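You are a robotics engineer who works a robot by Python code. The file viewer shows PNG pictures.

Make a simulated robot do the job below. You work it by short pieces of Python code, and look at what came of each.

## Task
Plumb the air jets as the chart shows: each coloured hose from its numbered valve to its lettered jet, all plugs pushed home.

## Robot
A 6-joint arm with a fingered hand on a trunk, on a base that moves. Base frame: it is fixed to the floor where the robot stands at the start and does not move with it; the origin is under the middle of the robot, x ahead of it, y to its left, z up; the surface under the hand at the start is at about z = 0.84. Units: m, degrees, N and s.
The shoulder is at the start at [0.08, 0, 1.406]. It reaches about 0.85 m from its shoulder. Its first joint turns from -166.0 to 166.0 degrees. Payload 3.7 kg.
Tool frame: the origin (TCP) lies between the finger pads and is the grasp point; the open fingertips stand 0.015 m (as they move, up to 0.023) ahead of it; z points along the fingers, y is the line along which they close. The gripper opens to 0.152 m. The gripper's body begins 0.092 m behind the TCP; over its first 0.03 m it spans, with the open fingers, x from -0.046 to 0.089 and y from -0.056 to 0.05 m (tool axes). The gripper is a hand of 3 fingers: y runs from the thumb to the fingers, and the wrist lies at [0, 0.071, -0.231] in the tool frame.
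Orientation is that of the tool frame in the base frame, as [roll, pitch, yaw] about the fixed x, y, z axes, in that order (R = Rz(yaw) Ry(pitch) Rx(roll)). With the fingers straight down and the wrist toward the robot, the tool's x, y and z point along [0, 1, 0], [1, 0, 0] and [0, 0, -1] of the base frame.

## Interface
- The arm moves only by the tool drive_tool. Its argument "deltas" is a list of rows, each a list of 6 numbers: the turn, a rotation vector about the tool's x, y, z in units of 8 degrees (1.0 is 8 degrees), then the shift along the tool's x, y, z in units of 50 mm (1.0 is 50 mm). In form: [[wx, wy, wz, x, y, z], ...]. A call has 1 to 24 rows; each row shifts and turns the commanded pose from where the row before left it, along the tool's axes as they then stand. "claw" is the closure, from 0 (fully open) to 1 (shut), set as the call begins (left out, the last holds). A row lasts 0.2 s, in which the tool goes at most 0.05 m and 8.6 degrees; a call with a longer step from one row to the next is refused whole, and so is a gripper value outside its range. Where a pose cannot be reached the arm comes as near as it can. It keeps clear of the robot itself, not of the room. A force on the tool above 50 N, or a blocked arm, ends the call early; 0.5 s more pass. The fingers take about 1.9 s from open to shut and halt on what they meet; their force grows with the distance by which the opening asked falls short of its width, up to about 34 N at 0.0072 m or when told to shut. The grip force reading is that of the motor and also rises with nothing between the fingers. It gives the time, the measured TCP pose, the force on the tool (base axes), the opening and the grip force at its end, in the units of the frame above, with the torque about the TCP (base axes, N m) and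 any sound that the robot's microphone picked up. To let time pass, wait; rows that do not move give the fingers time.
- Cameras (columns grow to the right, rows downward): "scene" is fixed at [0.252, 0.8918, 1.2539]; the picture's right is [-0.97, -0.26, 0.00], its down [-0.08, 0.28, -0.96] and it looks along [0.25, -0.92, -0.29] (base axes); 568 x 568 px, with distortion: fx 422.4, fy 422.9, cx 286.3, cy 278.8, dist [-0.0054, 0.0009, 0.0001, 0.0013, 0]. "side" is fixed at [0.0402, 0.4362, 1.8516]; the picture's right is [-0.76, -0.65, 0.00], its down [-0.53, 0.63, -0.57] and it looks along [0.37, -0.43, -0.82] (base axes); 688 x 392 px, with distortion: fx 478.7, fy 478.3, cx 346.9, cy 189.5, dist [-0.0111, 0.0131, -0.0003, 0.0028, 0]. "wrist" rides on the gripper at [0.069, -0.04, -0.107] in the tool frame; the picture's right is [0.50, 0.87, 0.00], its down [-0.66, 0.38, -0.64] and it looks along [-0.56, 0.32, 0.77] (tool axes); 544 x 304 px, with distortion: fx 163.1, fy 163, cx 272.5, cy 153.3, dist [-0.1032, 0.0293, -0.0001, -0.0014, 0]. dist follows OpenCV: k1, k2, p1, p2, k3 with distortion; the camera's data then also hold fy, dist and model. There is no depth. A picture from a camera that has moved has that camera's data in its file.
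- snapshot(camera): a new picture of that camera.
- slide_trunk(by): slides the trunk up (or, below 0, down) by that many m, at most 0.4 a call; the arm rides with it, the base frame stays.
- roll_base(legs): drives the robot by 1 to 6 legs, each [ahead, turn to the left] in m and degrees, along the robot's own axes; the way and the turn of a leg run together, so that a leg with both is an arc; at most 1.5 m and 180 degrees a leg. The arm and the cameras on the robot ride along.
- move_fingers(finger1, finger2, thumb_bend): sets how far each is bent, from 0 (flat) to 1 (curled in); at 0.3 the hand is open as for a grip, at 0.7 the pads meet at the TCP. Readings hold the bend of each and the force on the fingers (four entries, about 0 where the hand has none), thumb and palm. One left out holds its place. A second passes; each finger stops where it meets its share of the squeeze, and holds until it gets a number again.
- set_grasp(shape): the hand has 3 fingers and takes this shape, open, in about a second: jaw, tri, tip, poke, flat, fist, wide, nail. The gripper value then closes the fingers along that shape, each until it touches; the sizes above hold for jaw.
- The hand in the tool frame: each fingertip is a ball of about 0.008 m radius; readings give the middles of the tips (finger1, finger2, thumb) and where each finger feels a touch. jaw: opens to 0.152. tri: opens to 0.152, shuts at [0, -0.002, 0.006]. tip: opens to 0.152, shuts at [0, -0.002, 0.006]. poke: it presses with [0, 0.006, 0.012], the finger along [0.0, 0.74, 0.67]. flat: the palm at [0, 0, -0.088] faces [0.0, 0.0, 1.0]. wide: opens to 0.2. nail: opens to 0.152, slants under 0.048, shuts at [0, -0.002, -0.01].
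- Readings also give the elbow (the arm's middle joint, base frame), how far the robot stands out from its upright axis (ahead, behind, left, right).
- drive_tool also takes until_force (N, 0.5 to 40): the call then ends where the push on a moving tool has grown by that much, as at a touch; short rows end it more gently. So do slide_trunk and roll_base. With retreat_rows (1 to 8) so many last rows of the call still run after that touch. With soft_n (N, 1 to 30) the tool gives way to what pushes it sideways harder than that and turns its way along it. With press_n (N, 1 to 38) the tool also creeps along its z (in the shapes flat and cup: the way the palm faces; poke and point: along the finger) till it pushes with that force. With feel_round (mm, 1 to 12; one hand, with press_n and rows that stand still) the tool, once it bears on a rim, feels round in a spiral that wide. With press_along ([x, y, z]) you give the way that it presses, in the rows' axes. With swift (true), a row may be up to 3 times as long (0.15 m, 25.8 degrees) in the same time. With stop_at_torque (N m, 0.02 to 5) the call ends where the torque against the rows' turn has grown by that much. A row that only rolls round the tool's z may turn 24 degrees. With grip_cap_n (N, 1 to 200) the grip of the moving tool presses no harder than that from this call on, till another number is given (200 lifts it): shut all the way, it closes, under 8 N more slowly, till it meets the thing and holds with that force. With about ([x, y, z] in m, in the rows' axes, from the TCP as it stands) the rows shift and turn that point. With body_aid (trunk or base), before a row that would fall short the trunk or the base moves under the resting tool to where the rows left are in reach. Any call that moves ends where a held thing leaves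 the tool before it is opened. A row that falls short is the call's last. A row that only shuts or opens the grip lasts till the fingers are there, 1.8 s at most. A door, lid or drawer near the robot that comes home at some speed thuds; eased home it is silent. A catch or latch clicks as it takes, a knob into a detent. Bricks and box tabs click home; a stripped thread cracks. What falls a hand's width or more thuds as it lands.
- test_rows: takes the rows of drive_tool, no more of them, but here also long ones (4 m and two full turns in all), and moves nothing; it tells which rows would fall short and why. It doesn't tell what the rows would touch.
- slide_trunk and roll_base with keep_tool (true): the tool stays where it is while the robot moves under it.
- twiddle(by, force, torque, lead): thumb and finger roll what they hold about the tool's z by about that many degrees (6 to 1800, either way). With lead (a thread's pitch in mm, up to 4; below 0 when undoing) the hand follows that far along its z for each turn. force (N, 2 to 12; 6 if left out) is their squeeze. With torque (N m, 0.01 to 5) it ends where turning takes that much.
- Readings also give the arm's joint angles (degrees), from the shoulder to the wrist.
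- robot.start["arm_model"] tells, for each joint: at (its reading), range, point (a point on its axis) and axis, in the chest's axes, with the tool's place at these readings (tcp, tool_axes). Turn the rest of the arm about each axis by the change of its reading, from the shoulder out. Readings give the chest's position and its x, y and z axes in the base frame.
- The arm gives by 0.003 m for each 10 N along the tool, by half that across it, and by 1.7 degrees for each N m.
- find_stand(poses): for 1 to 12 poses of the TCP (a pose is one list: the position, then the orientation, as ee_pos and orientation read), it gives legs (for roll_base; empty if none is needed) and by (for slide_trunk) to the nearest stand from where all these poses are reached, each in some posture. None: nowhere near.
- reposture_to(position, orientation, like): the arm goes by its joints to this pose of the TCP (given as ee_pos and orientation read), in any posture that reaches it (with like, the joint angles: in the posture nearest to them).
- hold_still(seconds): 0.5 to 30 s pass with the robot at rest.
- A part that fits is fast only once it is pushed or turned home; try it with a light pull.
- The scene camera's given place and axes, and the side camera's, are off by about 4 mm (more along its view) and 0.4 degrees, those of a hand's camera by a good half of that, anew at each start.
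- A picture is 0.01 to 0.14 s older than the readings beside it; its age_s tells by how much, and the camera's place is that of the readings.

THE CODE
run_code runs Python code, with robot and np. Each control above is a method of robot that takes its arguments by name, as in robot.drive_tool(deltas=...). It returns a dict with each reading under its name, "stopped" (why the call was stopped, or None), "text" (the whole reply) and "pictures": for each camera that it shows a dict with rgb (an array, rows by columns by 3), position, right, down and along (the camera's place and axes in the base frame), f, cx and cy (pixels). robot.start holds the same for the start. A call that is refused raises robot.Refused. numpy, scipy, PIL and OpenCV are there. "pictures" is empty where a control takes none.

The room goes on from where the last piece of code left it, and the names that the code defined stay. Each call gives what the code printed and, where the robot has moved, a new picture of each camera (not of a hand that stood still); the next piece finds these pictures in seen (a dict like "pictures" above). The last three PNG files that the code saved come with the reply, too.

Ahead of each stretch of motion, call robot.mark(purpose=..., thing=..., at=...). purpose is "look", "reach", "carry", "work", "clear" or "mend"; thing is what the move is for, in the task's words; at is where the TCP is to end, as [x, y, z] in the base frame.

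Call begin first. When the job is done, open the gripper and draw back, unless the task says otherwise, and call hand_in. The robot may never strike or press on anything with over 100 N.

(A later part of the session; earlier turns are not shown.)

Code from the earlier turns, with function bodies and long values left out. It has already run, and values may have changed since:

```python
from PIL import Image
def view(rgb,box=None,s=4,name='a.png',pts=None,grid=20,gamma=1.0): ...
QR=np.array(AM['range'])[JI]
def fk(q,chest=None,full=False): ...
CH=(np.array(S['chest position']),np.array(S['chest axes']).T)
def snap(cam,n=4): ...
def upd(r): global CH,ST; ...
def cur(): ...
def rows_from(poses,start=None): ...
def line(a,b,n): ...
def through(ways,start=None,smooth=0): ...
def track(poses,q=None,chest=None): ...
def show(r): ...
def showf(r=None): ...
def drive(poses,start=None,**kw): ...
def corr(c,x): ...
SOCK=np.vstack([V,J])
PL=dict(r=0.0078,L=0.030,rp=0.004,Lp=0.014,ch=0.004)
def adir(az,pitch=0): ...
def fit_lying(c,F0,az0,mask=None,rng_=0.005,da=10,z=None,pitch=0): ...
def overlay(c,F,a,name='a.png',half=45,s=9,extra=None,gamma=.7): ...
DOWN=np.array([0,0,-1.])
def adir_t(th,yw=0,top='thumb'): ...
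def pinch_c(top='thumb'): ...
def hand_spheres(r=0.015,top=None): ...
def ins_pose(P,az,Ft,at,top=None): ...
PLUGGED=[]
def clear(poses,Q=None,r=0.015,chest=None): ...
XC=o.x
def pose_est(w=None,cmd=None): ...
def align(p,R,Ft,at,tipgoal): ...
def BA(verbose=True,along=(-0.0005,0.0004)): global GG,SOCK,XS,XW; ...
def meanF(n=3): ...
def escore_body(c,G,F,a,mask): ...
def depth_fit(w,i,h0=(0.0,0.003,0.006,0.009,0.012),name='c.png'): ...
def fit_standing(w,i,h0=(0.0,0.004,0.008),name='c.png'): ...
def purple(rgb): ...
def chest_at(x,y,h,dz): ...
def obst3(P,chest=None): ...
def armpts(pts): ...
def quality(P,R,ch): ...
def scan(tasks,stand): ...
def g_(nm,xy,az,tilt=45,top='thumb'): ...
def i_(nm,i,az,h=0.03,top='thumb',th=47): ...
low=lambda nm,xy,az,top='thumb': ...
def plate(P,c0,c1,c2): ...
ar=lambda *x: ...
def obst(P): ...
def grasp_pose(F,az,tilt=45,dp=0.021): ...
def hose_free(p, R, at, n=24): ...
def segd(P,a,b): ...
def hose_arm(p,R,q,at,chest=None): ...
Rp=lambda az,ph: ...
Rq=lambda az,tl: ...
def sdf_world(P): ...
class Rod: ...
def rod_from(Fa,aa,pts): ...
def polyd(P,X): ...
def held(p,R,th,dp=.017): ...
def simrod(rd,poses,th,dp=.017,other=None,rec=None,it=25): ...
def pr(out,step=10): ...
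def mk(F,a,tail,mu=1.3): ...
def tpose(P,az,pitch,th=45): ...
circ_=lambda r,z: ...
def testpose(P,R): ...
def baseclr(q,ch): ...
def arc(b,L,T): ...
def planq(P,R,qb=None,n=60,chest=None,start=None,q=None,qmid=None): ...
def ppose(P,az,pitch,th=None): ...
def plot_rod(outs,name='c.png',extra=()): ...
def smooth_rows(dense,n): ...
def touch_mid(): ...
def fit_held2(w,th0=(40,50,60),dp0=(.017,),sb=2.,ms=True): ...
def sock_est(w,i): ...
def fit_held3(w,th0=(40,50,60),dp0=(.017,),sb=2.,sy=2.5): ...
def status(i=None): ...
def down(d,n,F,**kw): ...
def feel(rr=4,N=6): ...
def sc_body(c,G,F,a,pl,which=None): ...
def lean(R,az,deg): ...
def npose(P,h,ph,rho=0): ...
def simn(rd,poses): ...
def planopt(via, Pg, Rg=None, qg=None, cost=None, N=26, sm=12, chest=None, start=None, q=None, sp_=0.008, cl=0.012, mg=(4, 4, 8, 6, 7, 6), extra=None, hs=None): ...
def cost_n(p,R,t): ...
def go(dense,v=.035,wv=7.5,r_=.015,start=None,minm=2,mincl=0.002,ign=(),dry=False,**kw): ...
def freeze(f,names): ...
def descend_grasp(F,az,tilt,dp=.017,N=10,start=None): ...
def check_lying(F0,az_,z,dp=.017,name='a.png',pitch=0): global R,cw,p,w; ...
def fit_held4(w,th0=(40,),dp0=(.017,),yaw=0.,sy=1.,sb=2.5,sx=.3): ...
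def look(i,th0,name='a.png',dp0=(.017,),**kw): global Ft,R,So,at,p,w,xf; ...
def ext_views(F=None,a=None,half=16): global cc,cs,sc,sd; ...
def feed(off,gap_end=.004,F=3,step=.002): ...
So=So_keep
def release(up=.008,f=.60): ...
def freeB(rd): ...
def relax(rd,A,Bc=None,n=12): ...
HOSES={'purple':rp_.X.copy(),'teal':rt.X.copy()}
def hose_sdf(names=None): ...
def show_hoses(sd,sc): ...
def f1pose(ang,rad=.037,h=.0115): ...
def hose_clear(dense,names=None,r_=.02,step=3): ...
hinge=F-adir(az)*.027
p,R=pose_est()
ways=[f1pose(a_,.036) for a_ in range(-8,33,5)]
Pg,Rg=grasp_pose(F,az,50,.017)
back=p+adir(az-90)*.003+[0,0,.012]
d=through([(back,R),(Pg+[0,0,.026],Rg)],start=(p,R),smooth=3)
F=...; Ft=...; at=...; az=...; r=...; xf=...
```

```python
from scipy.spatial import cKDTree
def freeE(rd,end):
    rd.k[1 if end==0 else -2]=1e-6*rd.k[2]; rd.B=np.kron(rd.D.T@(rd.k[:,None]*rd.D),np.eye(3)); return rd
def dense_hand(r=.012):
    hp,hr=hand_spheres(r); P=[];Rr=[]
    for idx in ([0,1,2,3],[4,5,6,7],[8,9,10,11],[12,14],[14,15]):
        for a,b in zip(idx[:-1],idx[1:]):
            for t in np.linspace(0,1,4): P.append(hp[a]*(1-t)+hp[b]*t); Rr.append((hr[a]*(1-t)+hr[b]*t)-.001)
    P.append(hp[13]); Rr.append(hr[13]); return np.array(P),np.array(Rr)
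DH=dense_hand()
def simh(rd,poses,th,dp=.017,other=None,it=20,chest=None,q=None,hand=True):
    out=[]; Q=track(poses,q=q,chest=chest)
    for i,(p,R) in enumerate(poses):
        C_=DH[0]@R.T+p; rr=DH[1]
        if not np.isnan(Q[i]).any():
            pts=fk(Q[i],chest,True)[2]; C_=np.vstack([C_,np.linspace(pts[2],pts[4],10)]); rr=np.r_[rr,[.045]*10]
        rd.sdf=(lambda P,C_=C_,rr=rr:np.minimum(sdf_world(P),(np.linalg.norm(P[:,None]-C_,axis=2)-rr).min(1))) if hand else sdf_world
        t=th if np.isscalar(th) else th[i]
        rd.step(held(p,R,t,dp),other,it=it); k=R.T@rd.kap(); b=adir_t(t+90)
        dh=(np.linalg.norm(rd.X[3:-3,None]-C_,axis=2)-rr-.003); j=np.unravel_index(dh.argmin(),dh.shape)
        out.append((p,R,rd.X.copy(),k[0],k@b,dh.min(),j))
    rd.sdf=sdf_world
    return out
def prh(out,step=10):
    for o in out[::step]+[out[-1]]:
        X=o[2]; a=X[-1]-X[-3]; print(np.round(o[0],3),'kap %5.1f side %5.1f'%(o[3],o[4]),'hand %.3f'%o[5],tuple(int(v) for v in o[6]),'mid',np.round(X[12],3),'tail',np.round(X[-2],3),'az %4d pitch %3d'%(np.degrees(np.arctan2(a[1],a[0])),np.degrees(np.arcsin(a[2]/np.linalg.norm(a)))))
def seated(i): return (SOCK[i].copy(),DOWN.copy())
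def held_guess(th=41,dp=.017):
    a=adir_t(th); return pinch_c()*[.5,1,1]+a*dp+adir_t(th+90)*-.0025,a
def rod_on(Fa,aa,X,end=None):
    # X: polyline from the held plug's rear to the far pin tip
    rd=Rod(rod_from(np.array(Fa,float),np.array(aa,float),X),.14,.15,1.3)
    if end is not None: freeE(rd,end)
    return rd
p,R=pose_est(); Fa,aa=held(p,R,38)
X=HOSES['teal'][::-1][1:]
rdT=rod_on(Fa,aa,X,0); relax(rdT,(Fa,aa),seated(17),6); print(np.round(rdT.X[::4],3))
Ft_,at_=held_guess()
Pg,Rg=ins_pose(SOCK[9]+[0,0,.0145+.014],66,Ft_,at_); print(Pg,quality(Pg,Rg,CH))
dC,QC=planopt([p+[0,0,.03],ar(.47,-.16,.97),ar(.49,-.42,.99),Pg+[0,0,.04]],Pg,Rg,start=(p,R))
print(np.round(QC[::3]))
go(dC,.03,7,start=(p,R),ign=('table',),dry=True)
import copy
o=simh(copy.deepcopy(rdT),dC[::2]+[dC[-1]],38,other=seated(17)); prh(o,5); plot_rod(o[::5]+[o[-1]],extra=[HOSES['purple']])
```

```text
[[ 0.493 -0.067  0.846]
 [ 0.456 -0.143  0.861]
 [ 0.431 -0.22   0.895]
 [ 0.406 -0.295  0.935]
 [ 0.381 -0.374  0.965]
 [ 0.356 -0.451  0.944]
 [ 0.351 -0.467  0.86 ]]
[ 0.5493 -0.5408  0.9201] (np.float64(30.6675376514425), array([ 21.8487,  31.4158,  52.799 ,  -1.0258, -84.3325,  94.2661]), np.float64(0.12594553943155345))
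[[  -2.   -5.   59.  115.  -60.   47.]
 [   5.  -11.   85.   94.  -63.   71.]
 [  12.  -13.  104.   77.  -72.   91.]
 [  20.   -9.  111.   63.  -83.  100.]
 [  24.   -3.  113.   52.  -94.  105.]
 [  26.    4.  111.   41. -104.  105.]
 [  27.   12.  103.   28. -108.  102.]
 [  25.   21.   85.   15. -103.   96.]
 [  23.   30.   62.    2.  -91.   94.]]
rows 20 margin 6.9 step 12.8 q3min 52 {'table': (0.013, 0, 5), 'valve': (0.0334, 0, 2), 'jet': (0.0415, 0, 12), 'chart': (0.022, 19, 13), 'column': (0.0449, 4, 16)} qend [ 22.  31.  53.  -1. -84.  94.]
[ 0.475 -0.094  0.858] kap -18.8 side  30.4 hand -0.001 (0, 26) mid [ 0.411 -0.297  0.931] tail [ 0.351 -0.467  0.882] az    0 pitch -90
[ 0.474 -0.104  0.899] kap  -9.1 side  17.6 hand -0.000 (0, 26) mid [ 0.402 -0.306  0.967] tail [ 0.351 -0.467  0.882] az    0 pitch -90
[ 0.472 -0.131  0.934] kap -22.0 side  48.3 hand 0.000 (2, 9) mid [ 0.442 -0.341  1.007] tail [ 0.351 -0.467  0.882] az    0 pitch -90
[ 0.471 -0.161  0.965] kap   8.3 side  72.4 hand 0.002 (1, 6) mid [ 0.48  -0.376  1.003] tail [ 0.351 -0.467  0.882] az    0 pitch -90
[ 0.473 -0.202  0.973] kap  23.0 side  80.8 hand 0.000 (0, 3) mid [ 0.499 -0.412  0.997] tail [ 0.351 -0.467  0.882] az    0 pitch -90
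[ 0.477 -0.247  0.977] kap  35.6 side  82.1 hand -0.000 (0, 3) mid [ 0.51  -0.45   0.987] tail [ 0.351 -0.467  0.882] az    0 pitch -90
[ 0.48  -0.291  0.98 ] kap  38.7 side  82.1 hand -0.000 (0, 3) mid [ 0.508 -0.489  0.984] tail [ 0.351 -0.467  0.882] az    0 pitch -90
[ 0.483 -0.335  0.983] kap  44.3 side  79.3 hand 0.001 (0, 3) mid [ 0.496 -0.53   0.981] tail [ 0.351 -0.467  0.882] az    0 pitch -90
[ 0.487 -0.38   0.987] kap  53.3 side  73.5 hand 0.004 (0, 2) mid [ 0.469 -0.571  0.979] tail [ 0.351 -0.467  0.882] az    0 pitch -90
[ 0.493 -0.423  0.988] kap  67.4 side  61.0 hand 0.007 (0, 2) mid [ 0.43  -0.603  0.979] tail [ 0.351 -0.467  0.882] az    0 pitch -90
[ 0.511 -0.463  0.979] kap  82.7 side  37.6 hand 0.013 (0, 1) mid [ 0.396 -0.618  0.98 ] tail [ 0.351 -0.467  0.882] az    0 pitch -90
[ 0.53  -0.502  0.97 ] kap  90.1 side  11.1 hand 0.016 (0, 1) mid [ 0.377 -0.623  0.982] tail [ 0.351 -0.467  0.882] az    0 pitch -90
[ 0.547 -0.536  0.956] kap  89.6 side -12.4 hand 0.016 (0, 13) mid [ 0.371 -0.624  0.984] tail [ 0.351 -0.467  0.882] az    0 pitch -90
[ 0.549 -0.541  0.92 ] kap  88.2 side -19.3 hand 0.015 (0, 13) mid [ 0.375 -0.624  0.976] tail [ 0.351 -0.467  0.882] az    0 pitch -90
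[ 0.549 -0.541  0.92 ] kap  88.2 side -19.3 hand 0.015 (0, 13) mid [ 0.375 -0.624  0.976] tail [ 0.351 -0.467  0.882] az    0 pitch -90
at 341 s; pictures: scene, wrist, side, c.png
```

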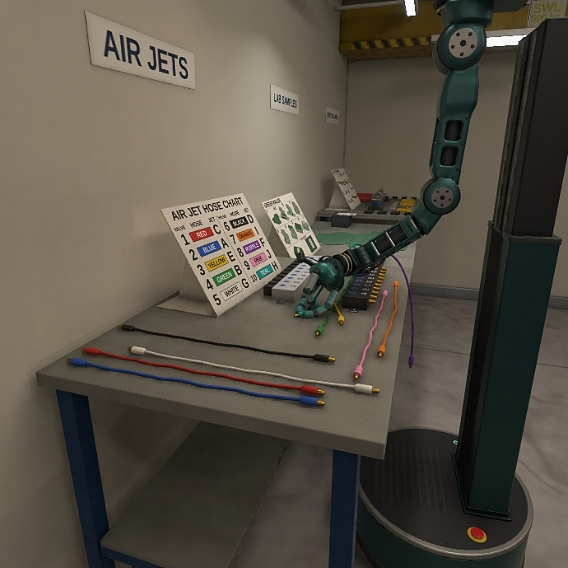

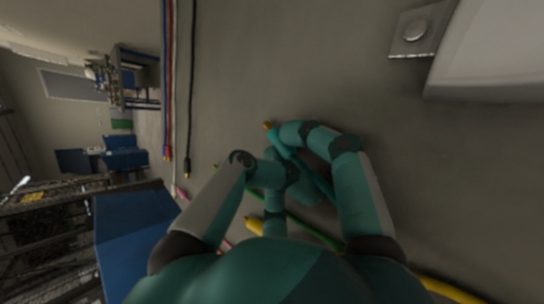

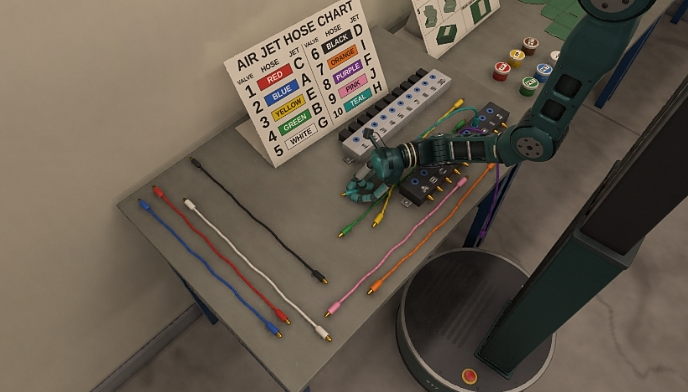

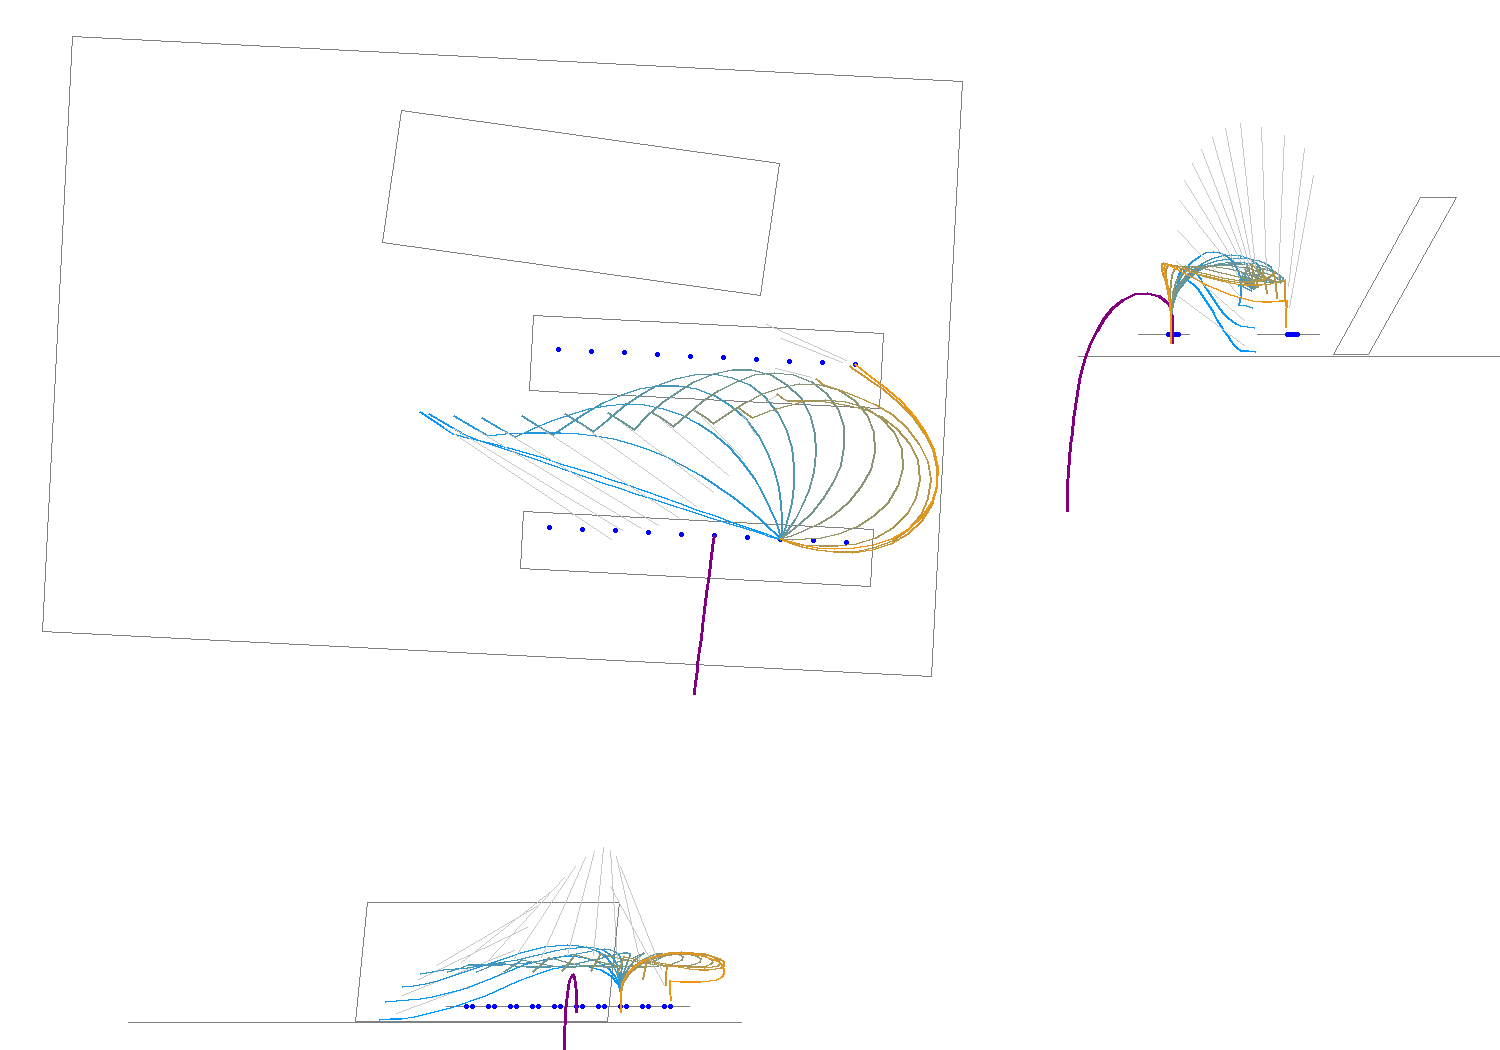

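```python
Pg,Rg=ins_pose(SOCK[9]+[0,0,.0145+.014],72,Ft_,at_)
dC,QC=planopt([p+[0,0,.03],ar(.47,-.16,.97),ar(.49,-.42,.99),Pg+[0,0,.04]],Pg,Rg,start=(p,R))
robot.mark(purpose='carry',thing='teal hose plug to valve 10',at=[float(v) for v in Pg])
r=go(dC,.03,7,start=(p,R),ign=('table',))
showf(); look(9,(38,44)); ext_views()
```

```text
rows 20 margin 7.0 step 12.1 q3min 57 {'table': (0.0129, 0, 5), 'valve': (0.0334, 0, 2), 'jet': (0.0413, 0, 12), 'chart': (0.0246, 19, 13), 'column': (0.0427, 4, 16)} qend [ 22.  29.  58.  -1. -86.  88.]
t 345.3 stop None pos [0.5472, -0.5403, 0.9199] rpy [138.7, -0.2, -18.2] F [-0.1, 0.3, -0.6] w 0.0363 ff 11.6 q [21.8, 28.1, 0.0, 58.4, -1.3, -86.4, 88.6] chest [0.073, -0.2965, 1.4745]
bend [0.68, 0.67, 1.0] forces [11.9, 11.7, 0.0, 0.0, 0.0, 0.1] tips [[0.0125, 0.0063, 0.0042], [-0.012, 0.0066, 0.0051], [-0.001, 0.0305, -0.0385]] {'touch': [[0.0069, 0.0069, 0.0052], [-0.0071, 0.0085, 0.0057], None]}
fit [36.6 17.3 -1.8 -0.6 -0.1] 0.55 rings [-0.6 -0.3  0.1] [('8', 0.89), ('9', 0.89), ('10', 0.87)] | tip-socket mm [-1.7 -1.7 13.4] axis deg [-1.8 -4.2]
at 346 s; pictures: scene, wrist, side, a.png, b.png
```

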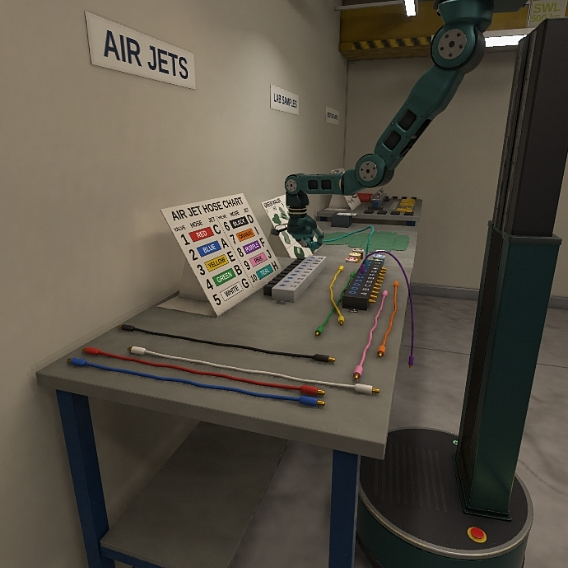

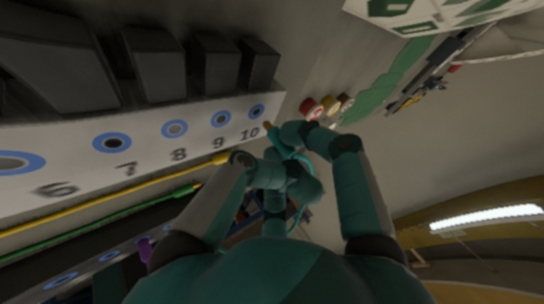

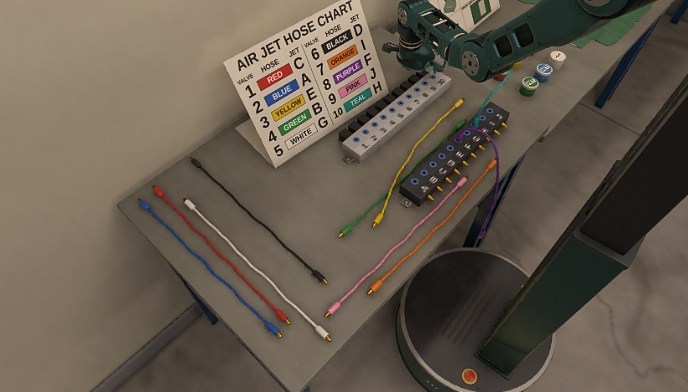

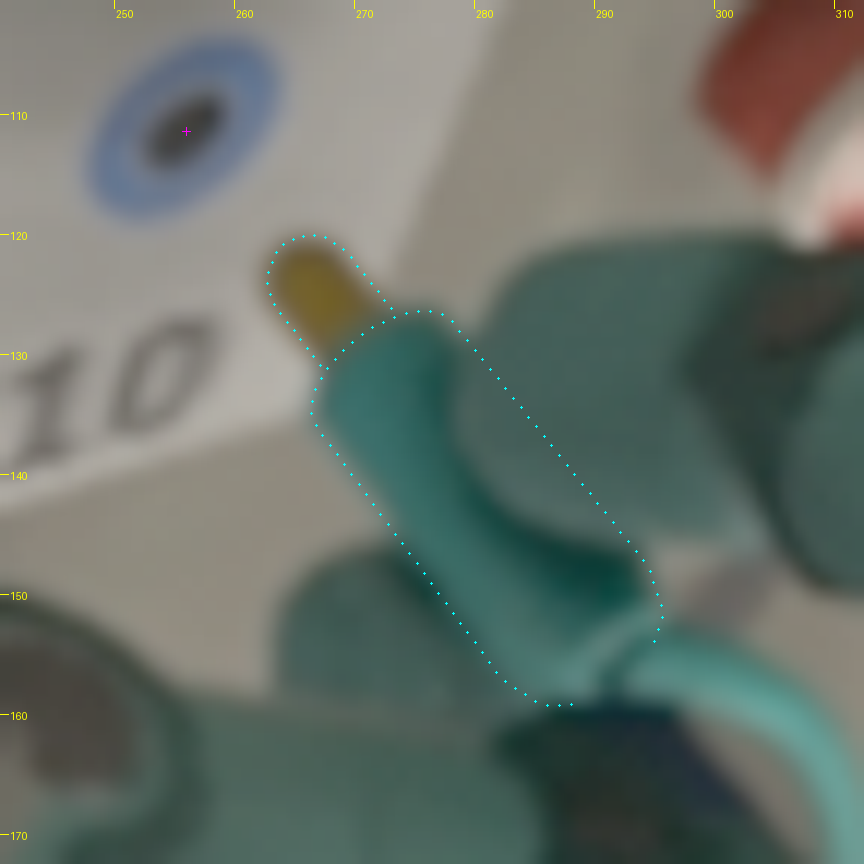

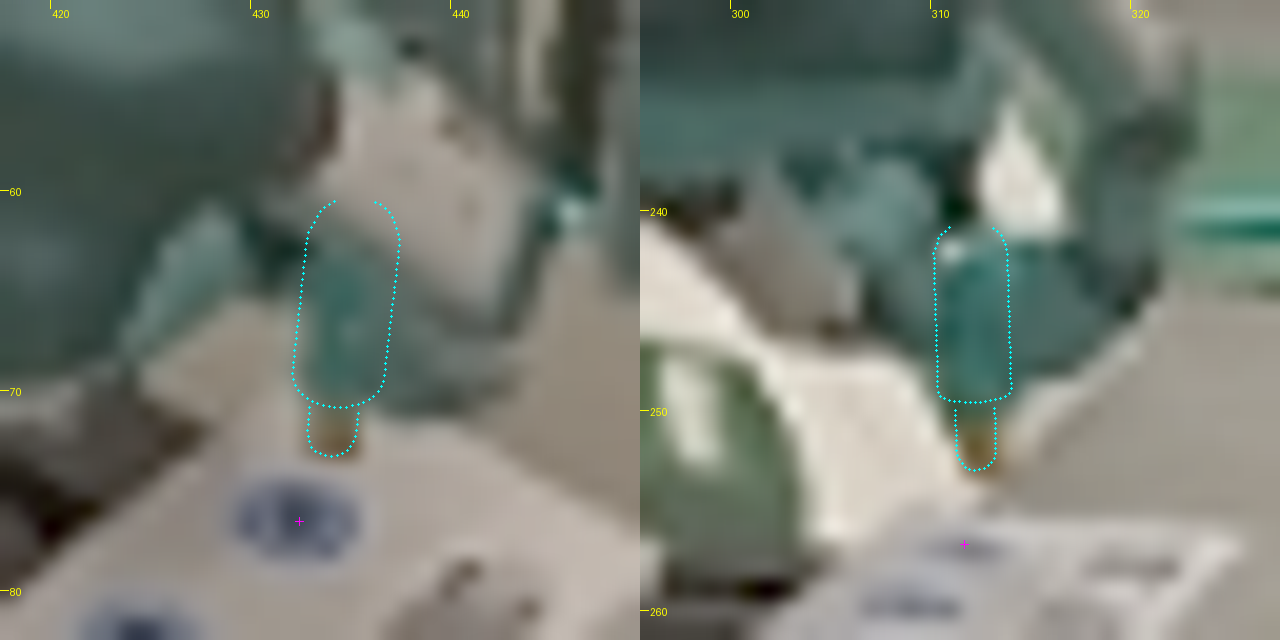

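```python
P2,R2=align(p,R,Ft,at,So+[0,0,.004])
r=drive(line((p,R),(P2,R2),3),start=(p,R),until_force=3)
look(9,(xf[0],)); ext_views()
```

```text
t 346.5 stop None pos [0.5477, -0.5406, 0.9109] rpy [143.4, -0.2, -18.3] F [0.6, 0.6, 0.2] w 0.0361 ff 11.6 q [24.1, 28.4, 0.0, 57.7, 3.4, -86.1, 85.9] chest [0.073, -0.2968, 1.4745]
fit [36.  17.4 -1.8 -0.7 -0.1] 0.55 rings [-0.7 -0.2 -0.4] [('8', 0.87), ('9', 0.87), ('10', 0.77)] | tip-socket mm [-0.2 -0.3  4.1] axis deg [-0.7 -0.4]
at 347 s; pictures: scene, wrist, side, a.png, b.png
```

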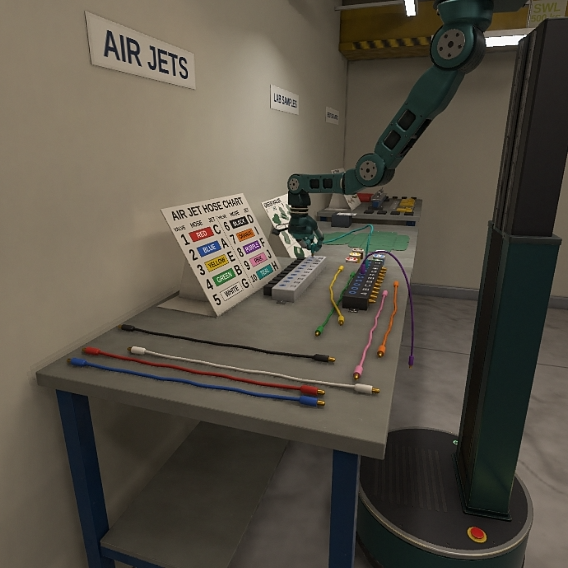

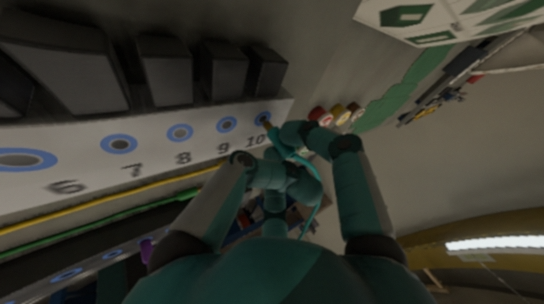

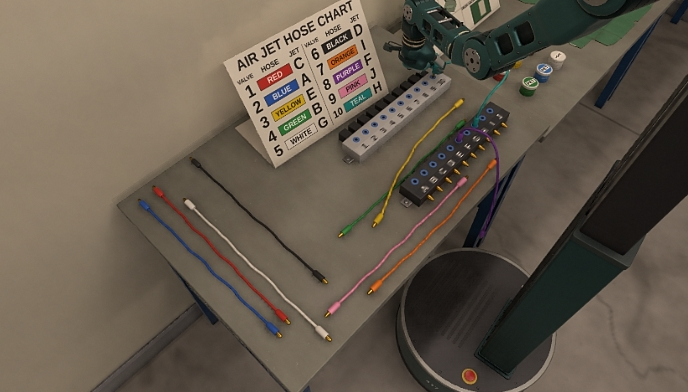

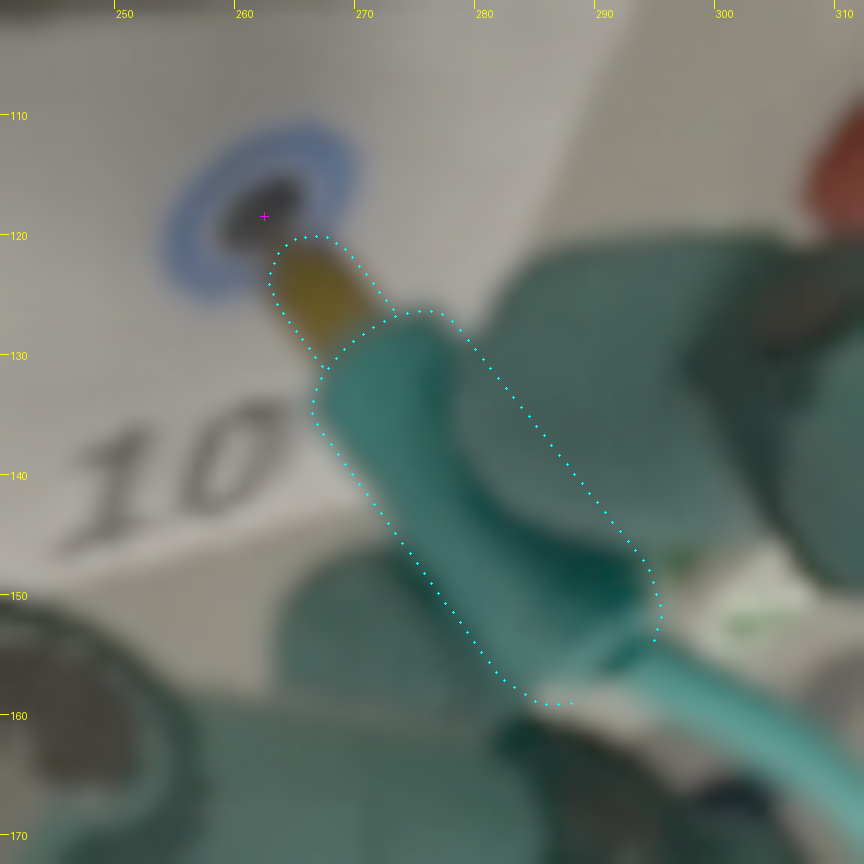

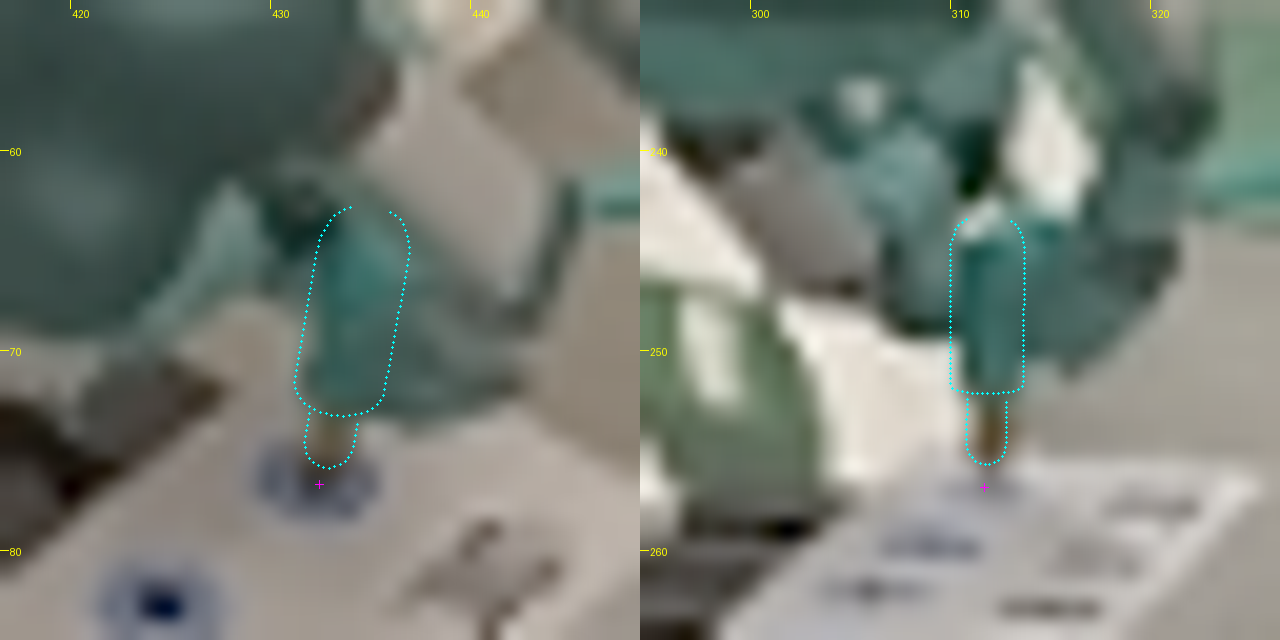

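```python
robot.mark(purpose='work',thing='push the teal plug home in valve 10',at=[float(v) for v in p-[0,0,.019]])
tip=p+R@(Ft+at*PL['Lp']); r=feed((tip-So)[:2])
w=snap('wrist',6); Ft2,at2,xf2,s_,c=fit_held4(w,th0=(xf[0],)); print(np.round(xf2,1),s_); p,R=pose_est(w); overlay(c,Ft2,at2,'a.png',half=36,s=12,gamma=.55)
```

```text
t 348.5 stop stopped in row 7: the force on the tool changed by as much as was asked; the commanded pose now lies on the row's line, as far along as the tool got F [-1.1, -0.7, -0.2] T [0.01, -0.02, 0.01] ff [12.5, 12.0, 0.0] heard None | front gap [ 0.7  1.3 10.5] touch [ 1.1  2.2 27.7] tipsx [ 12.5 -12. ]
[32.1 16.8 -1.3 -0.5 -0.1] 0.5075561888456168
at 349 s; pictures: scene, wrist, side, a.png
```

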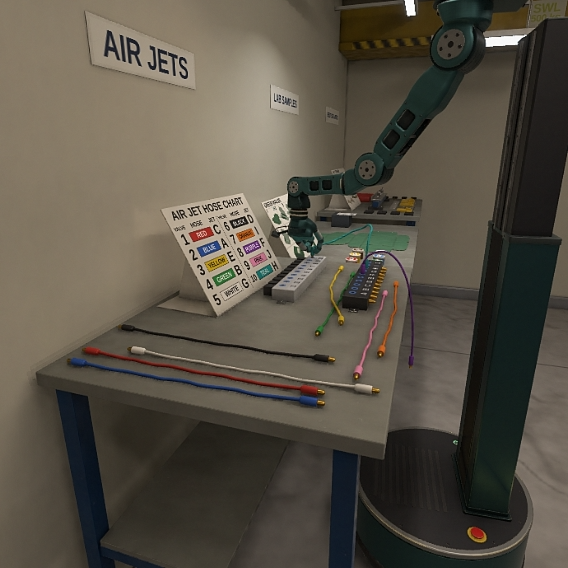

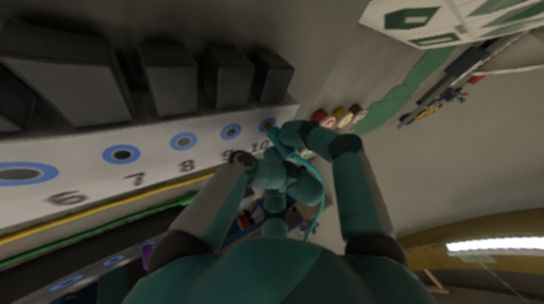

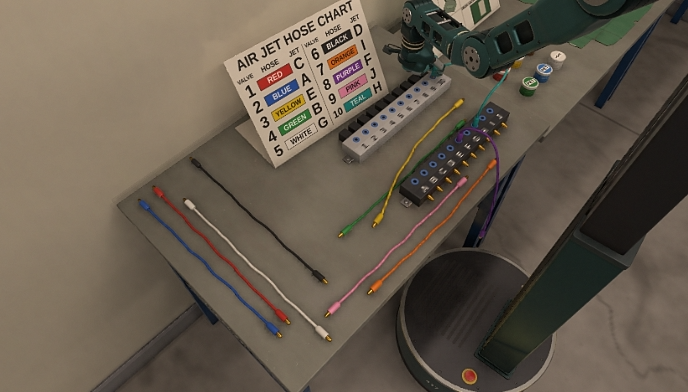

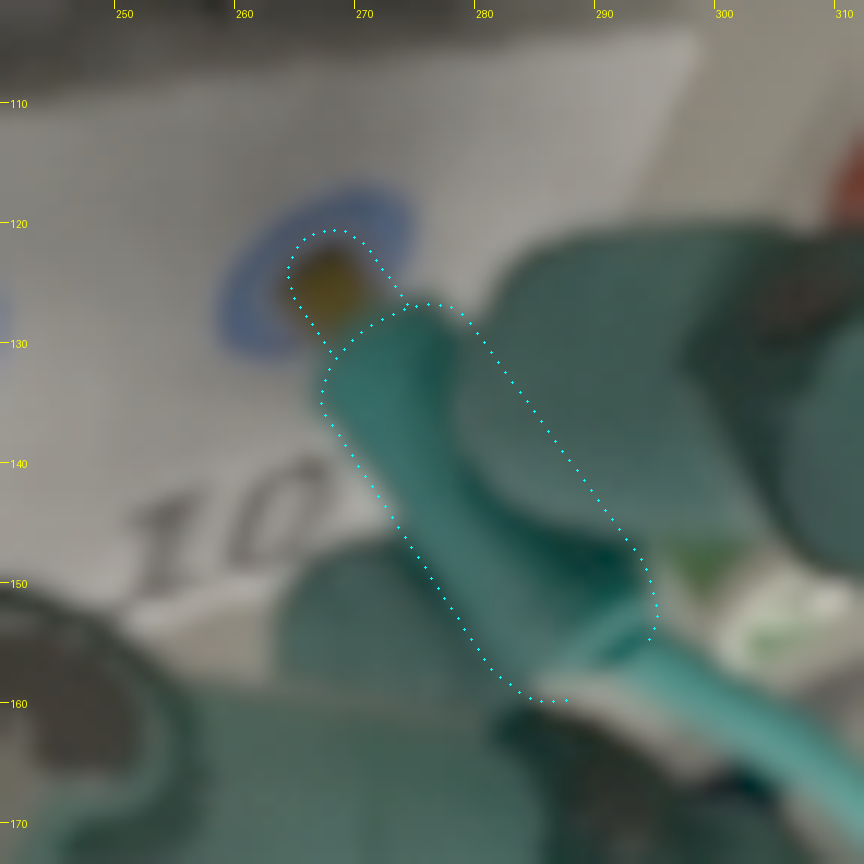

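```python
def push(off=(0,0),d=.014,n=9,F=18):
    p,R=cur(); P1=p+ar(-off[0],-off[1],-d/n); ps=[(P1,R)]+line((P1,R),(P1+[0,0,-d*(n-1)/n],R),n-1); ps+=[ps[-1]]*2
    r=upd(robot.drive_tool(deltas=rows_from(ps),until_force=F)); status(); return r
r=upd(robot.move_fingers(finger1=1,finger2=1)); status()
r=push((.0004,.0009))
w=snap('wrist',6); view(w['rgb'],(235,95,315,175),11,'a.png',gamma=.6)
```

```text
t 349.5 stop None F [0.0, -0.2, 0.5] T [0.03, 0.02, 0.0] ff [15.0, 14.5, 0.0] heard None | front gap [ 0.6  1.3 10.5] touch [ 1.2  1.5 28.1] tipsx [ 12.5 -12. ]
t 351.8 stop None F [-0.4, 2.8, 15.3] T [-0.13, 0.07, 0.01] ff [17.2, 18.3, 0.0] heard None | front gap [1.7 0.6 3.3] touch [ 1.7  2.3 20.9] tipsx [ 12. -12.]
at 352 s; pictures: scene, wrist, side, a.png
```

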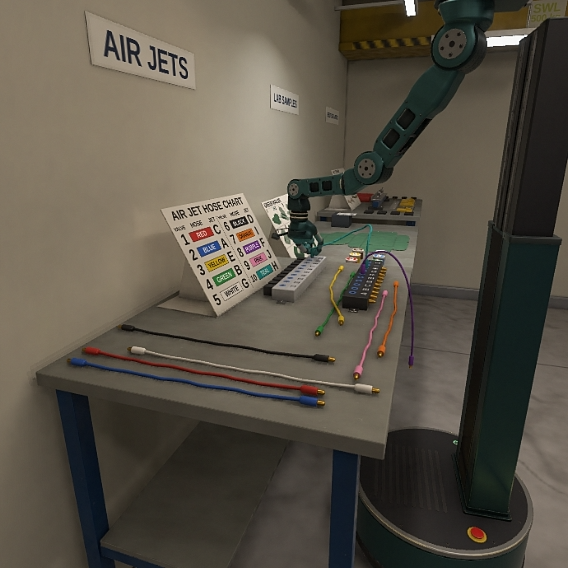

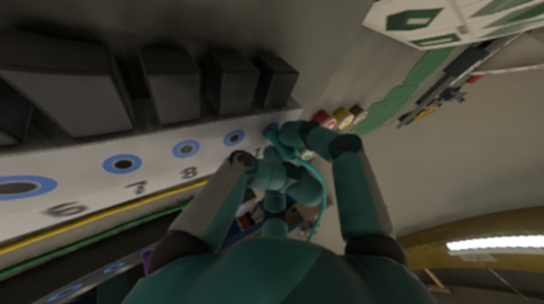

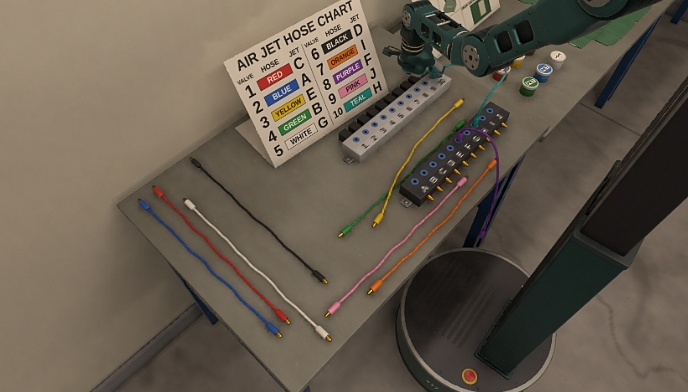

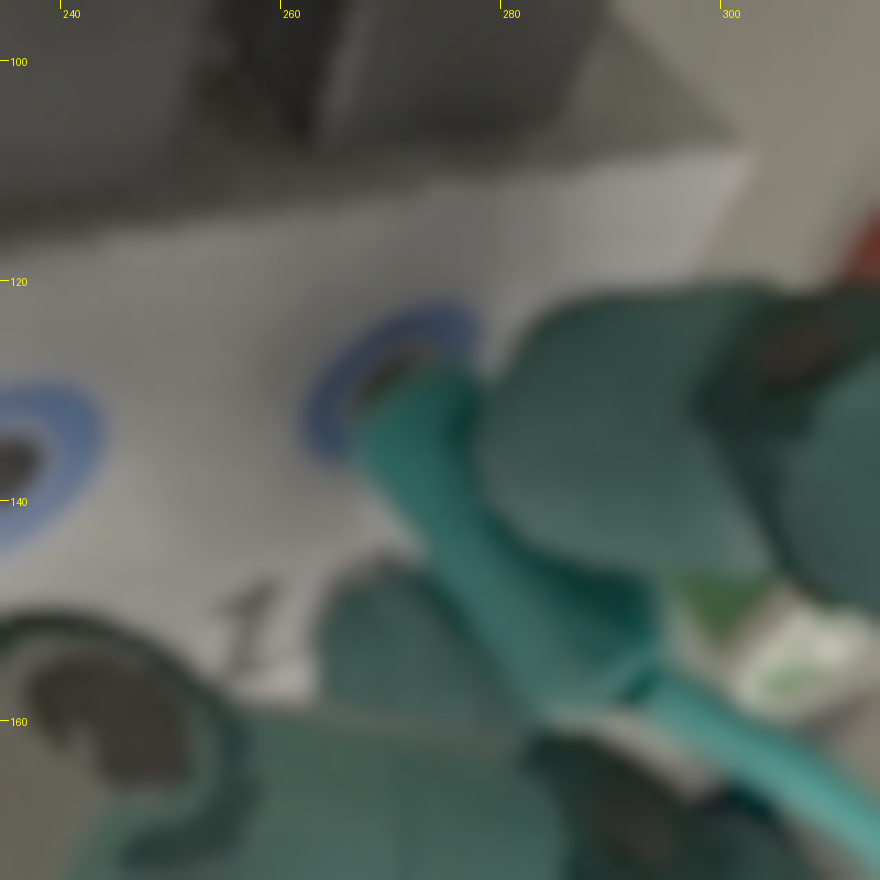

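```python
r=push((0,0),.005,4,8)
w=snap('wrist',6); view(w['rgb'],(235,95,315,175),11,'a.png',gamma=.6)
```

```text
t 353.3 stop None F [-1.6, 3.1, 14.7] T [-0.14, 0.07, -0.03] ff [16.3, 18.9, 0.0] heard snap | front gap [ 1.5  0.4 -0.7] touch [ 1.8  2.3 17.5] tipsx [ 10.8 -12. ]
at 353 s; pictures: scene, wrist, side, a.png
```

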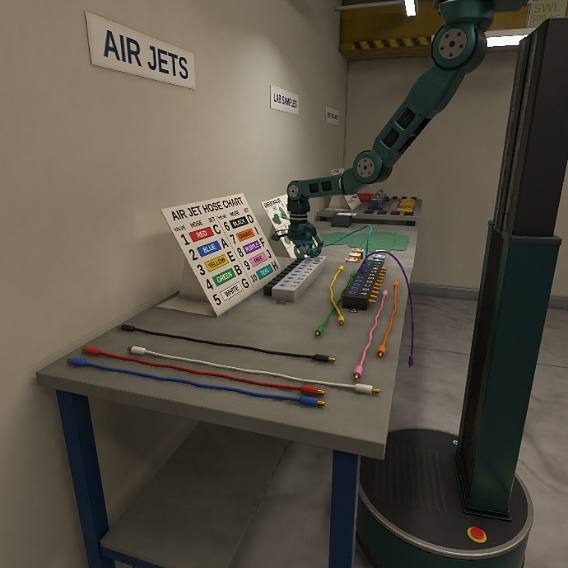

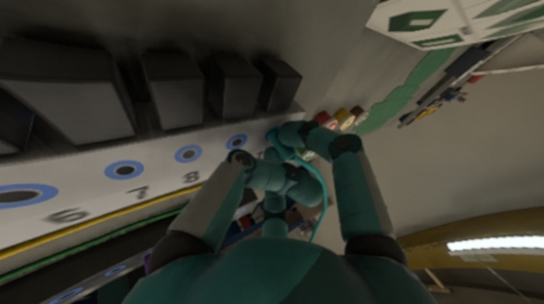

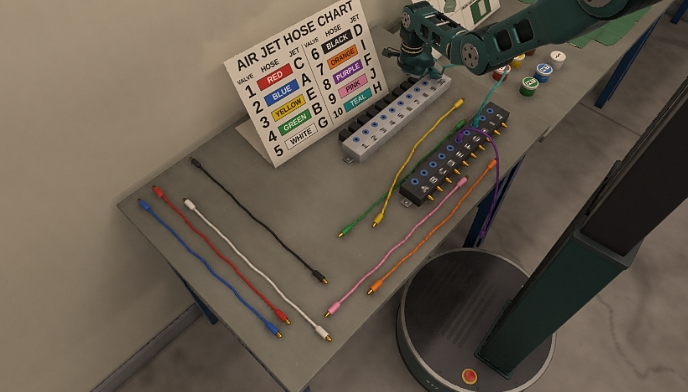

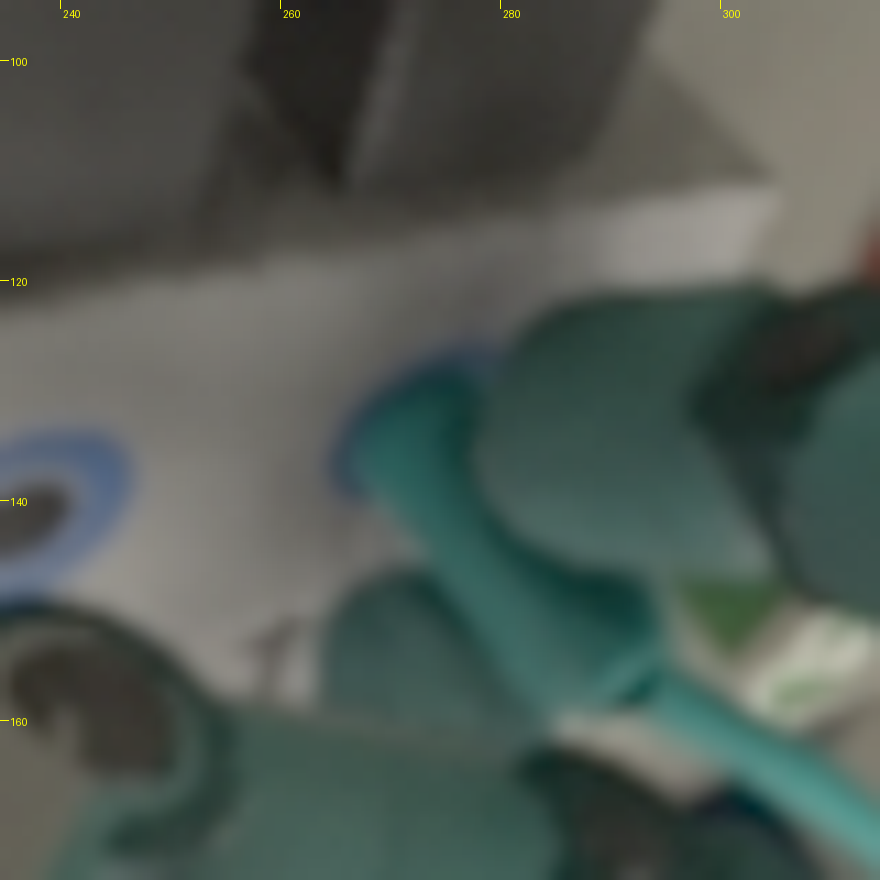

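```python
r=release(.007,.58); PLUGGED.append(9)
print(np.round(SOCK,4))
B=(0.073,-0.296,2.0)
T=[g_('pink_l 88',(0.31,0.164),88,50),g_('orange_l 88',(0.27,0.07),88,50),g_('green_l',(0.42,0.0),78,50),g_('tail70',(0.47,-0.16),70,50),g_('tail55',(0.47,-0.16),55,50)]+[i_('J %d'%a_,19,a_,.01,th=39) for a_ in (160,170,180,190,200,220,240)]+[i_('I %d'%a_,18,a_,.01,th=39) for a_ in (160,180,200,220)]+[i_('V9 %d'%a_,8,a_,.01,th=39) for a_ in (60,75,-55,-70)]
scan(T,B)
```

```text
t 353.8 stop None F [1.3, 2.6, 4.8] T [-0.03, 0.03, 0.0] ff [17.4, 17.7, 0.1] heard None | front gap [2.  0.8 0.1] touch [ 2.   1.7 18.2] tipsx [ 11.8 -12. ]
bend [0.57, 0.57, 1.0] forces [0.1, 0.1, 0.1, 0.0, 0.0, 0.0] tips [[0.0292, 0.0168, 0.0057], [-0.029, 0.0162, 0.0058], [0.0001, 0.0304, -0.0416]] {}
[[ 0.5617 -0.2205  0.8753]
 [ 0.5598 -0.2572  0.8753]
 [ 0.558  -0.2938  0.8753]
 [ 0.5562 -0.3305  0.8753]
 [ 0.5543 -0.3671  0.8753]
 [ 0.5525 -0.4038  0.8753]
 [ 0.5506 -0.4404  0.8753]
 [ 0.5488 -0.4771  0.8753]
 [ 0.547  -0.5137  0.8753]
 [ 0.5451 -0.5504  0.8753]
 [ 0.3639 -0.2104  0.8753]
 [ 0.3621 -0.2471  0.8753]
 [ 0.3603 -0.2837  0.8753]
 [ 0.3584 -0.3204  0.8753]
 [ 0.3566 -0.357   0.8753]
 [ 0.3548 -0.3937  0.8753]
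 [ 0.3529 -0.4303  0.8753]
 [ 0.3511 -0.467   0.8753]
 [ 0.3493 -0.5036  0.8753]
 [ 0.3474 -0.5403  0.8753]]
  pink_l 88              dz -0.15..+0.07 best 33 at -0.01 [-56.  -0.  77. 112. -33.  65.]
  orange_l 88            dz -0.19..+0.07 best 26 at +0.02 [-50. -14.  82. 118. -41.  55.]
  green_l                dz -0.15..+0.07 best 15 at -0.05 [-17. -10.  94.  93. -59.  84.]
  tail70                 -- 2 [ 19.  -2.  70.  91. -88.  68.]
  tail55                 dz -0.15..+0.07 best 4 at -0.15 [ 16. -17. 123.  84. -70. 107.]
  J 160                  dz +0.02..+0.07 best 17 at +0.07 [ 65.  -9. 107.  -1. -98. -43.]
  J 170                  dz +0.02..+0.07 best 17 at +0.07 [ 67.  -7. 105.  -1. -98. -56.]
  J 180                  dz +0.02..+0.07 best 17 at +0.07 [ 69.  -5. 102.  -1. -98. -67.]
  J 190                  dz +0.02..+0.07 best 17 at +0.07 [ 70.  -3. 100.  -1. -97. -78.]
  J 200                  dz +0.02..+0.07 best 18 at +0.07 [ 70.  -0.  97.  -1. -97. -89.]
  J 220                  dz +0.02..+0.07 best 19 at +0.07 [  70.    5.   91.   -1.  -96. -108.]
  J 240                  dz -0.01..+0.07 best 21 at +0.07 [  67.   10.   84.   -1.  -94. -125.]
  I 160                  dz +0.02..+0.07 best 17 at +0.07 [ 60. -15. 111.  -1. -97. -38.]
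  I 180                  dz +0.02..+0.07 best 17 at +0.07 [ 65. -11. 108.  -1. -97. -63.]
  I 200                  dz +0.02..+0.07 best 17 at +0.07 [ 67.  -6. 103.  -1. -97. -85.]
  I 220                  dz +0.02..+0.07 best 18 at +0.07 [  67.   -0.   97.   -1.  -97. -105.]
  V9 60                  dz -0.05..+0.07 best 30 at +0.07 [ 20.  31.  50.   1. -82. 102.]
  V9 75                  dz -0.05..+0.07 best 28 at +0.07 [ 20.  26.  60.   1. -86.  87.]
  V9 -55                 dz -0.12..-0.01 best 13 at -0.01 [  35.   48.   37.   -0.  -84. -158.]
  V9 -70                 dz -0.12..+0.02 best 24 at -0.01 [  38.   44.   45.   -1.  -88. -146.]
at 355 s; pictures: scene, wrist, side
```

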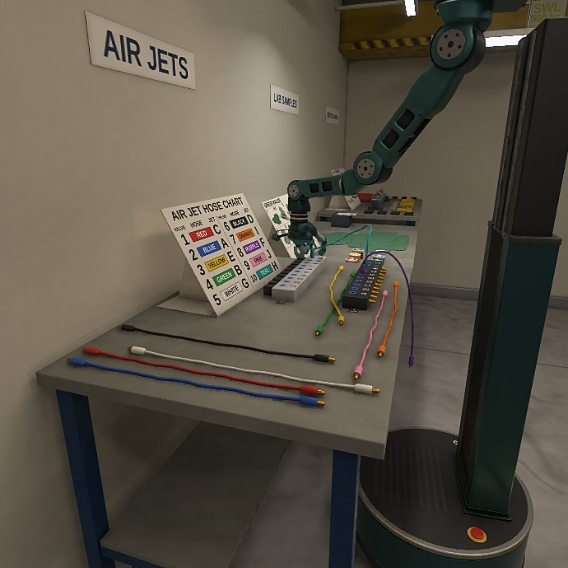

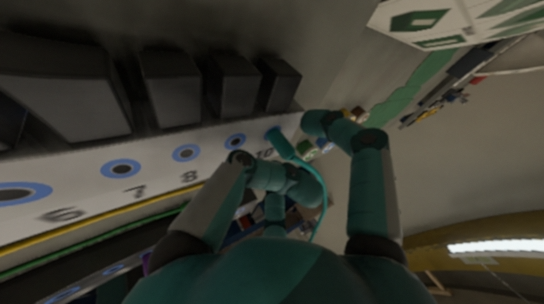

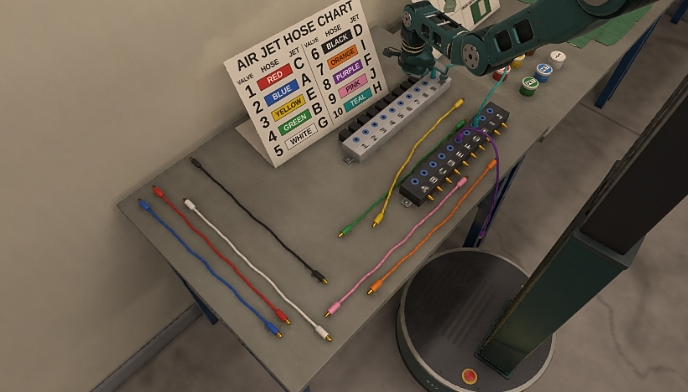

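```python
sd=snap('side',8); sc=snap('scene',8); cs=corr(sd,XS); cc=corr(sc,XC); cc['cx']+=1.0
def fit_ext(Fc,az0,name='a.png',z=.8465,rng=.012,da=20):
    # plug front from the side camera, shown in both fixed cameras
    F,az,s_=fit_lying(cs,np.array([Fc[0],Fc[1],z]),az0,None,rng,da,z=z)
    i1=overlay(cs,F,adir(az),None,half=22,s=15,gamma=.7); i2=overlay(cc,F,adir(az),None,half=22,s=15,gamma=.7)
    W=Image.new('RGB',(i1.width+i2.width,i1.height)); W.paste(i1,(0,0)); W.paste(i2,(i1.width,0)); W.save(name); print(np.round(F,4),round(az,1),round(s_,2)); return F,az
Fp,azp=fit_ext((.311,.175),88)
view(sd['rgb'],(300,120,520,340),5,'b.png')
```

```text
[0.3099 0.1709 0.8465] 86.6 0.75
at 355 s; pictures: a.png, b.png
```

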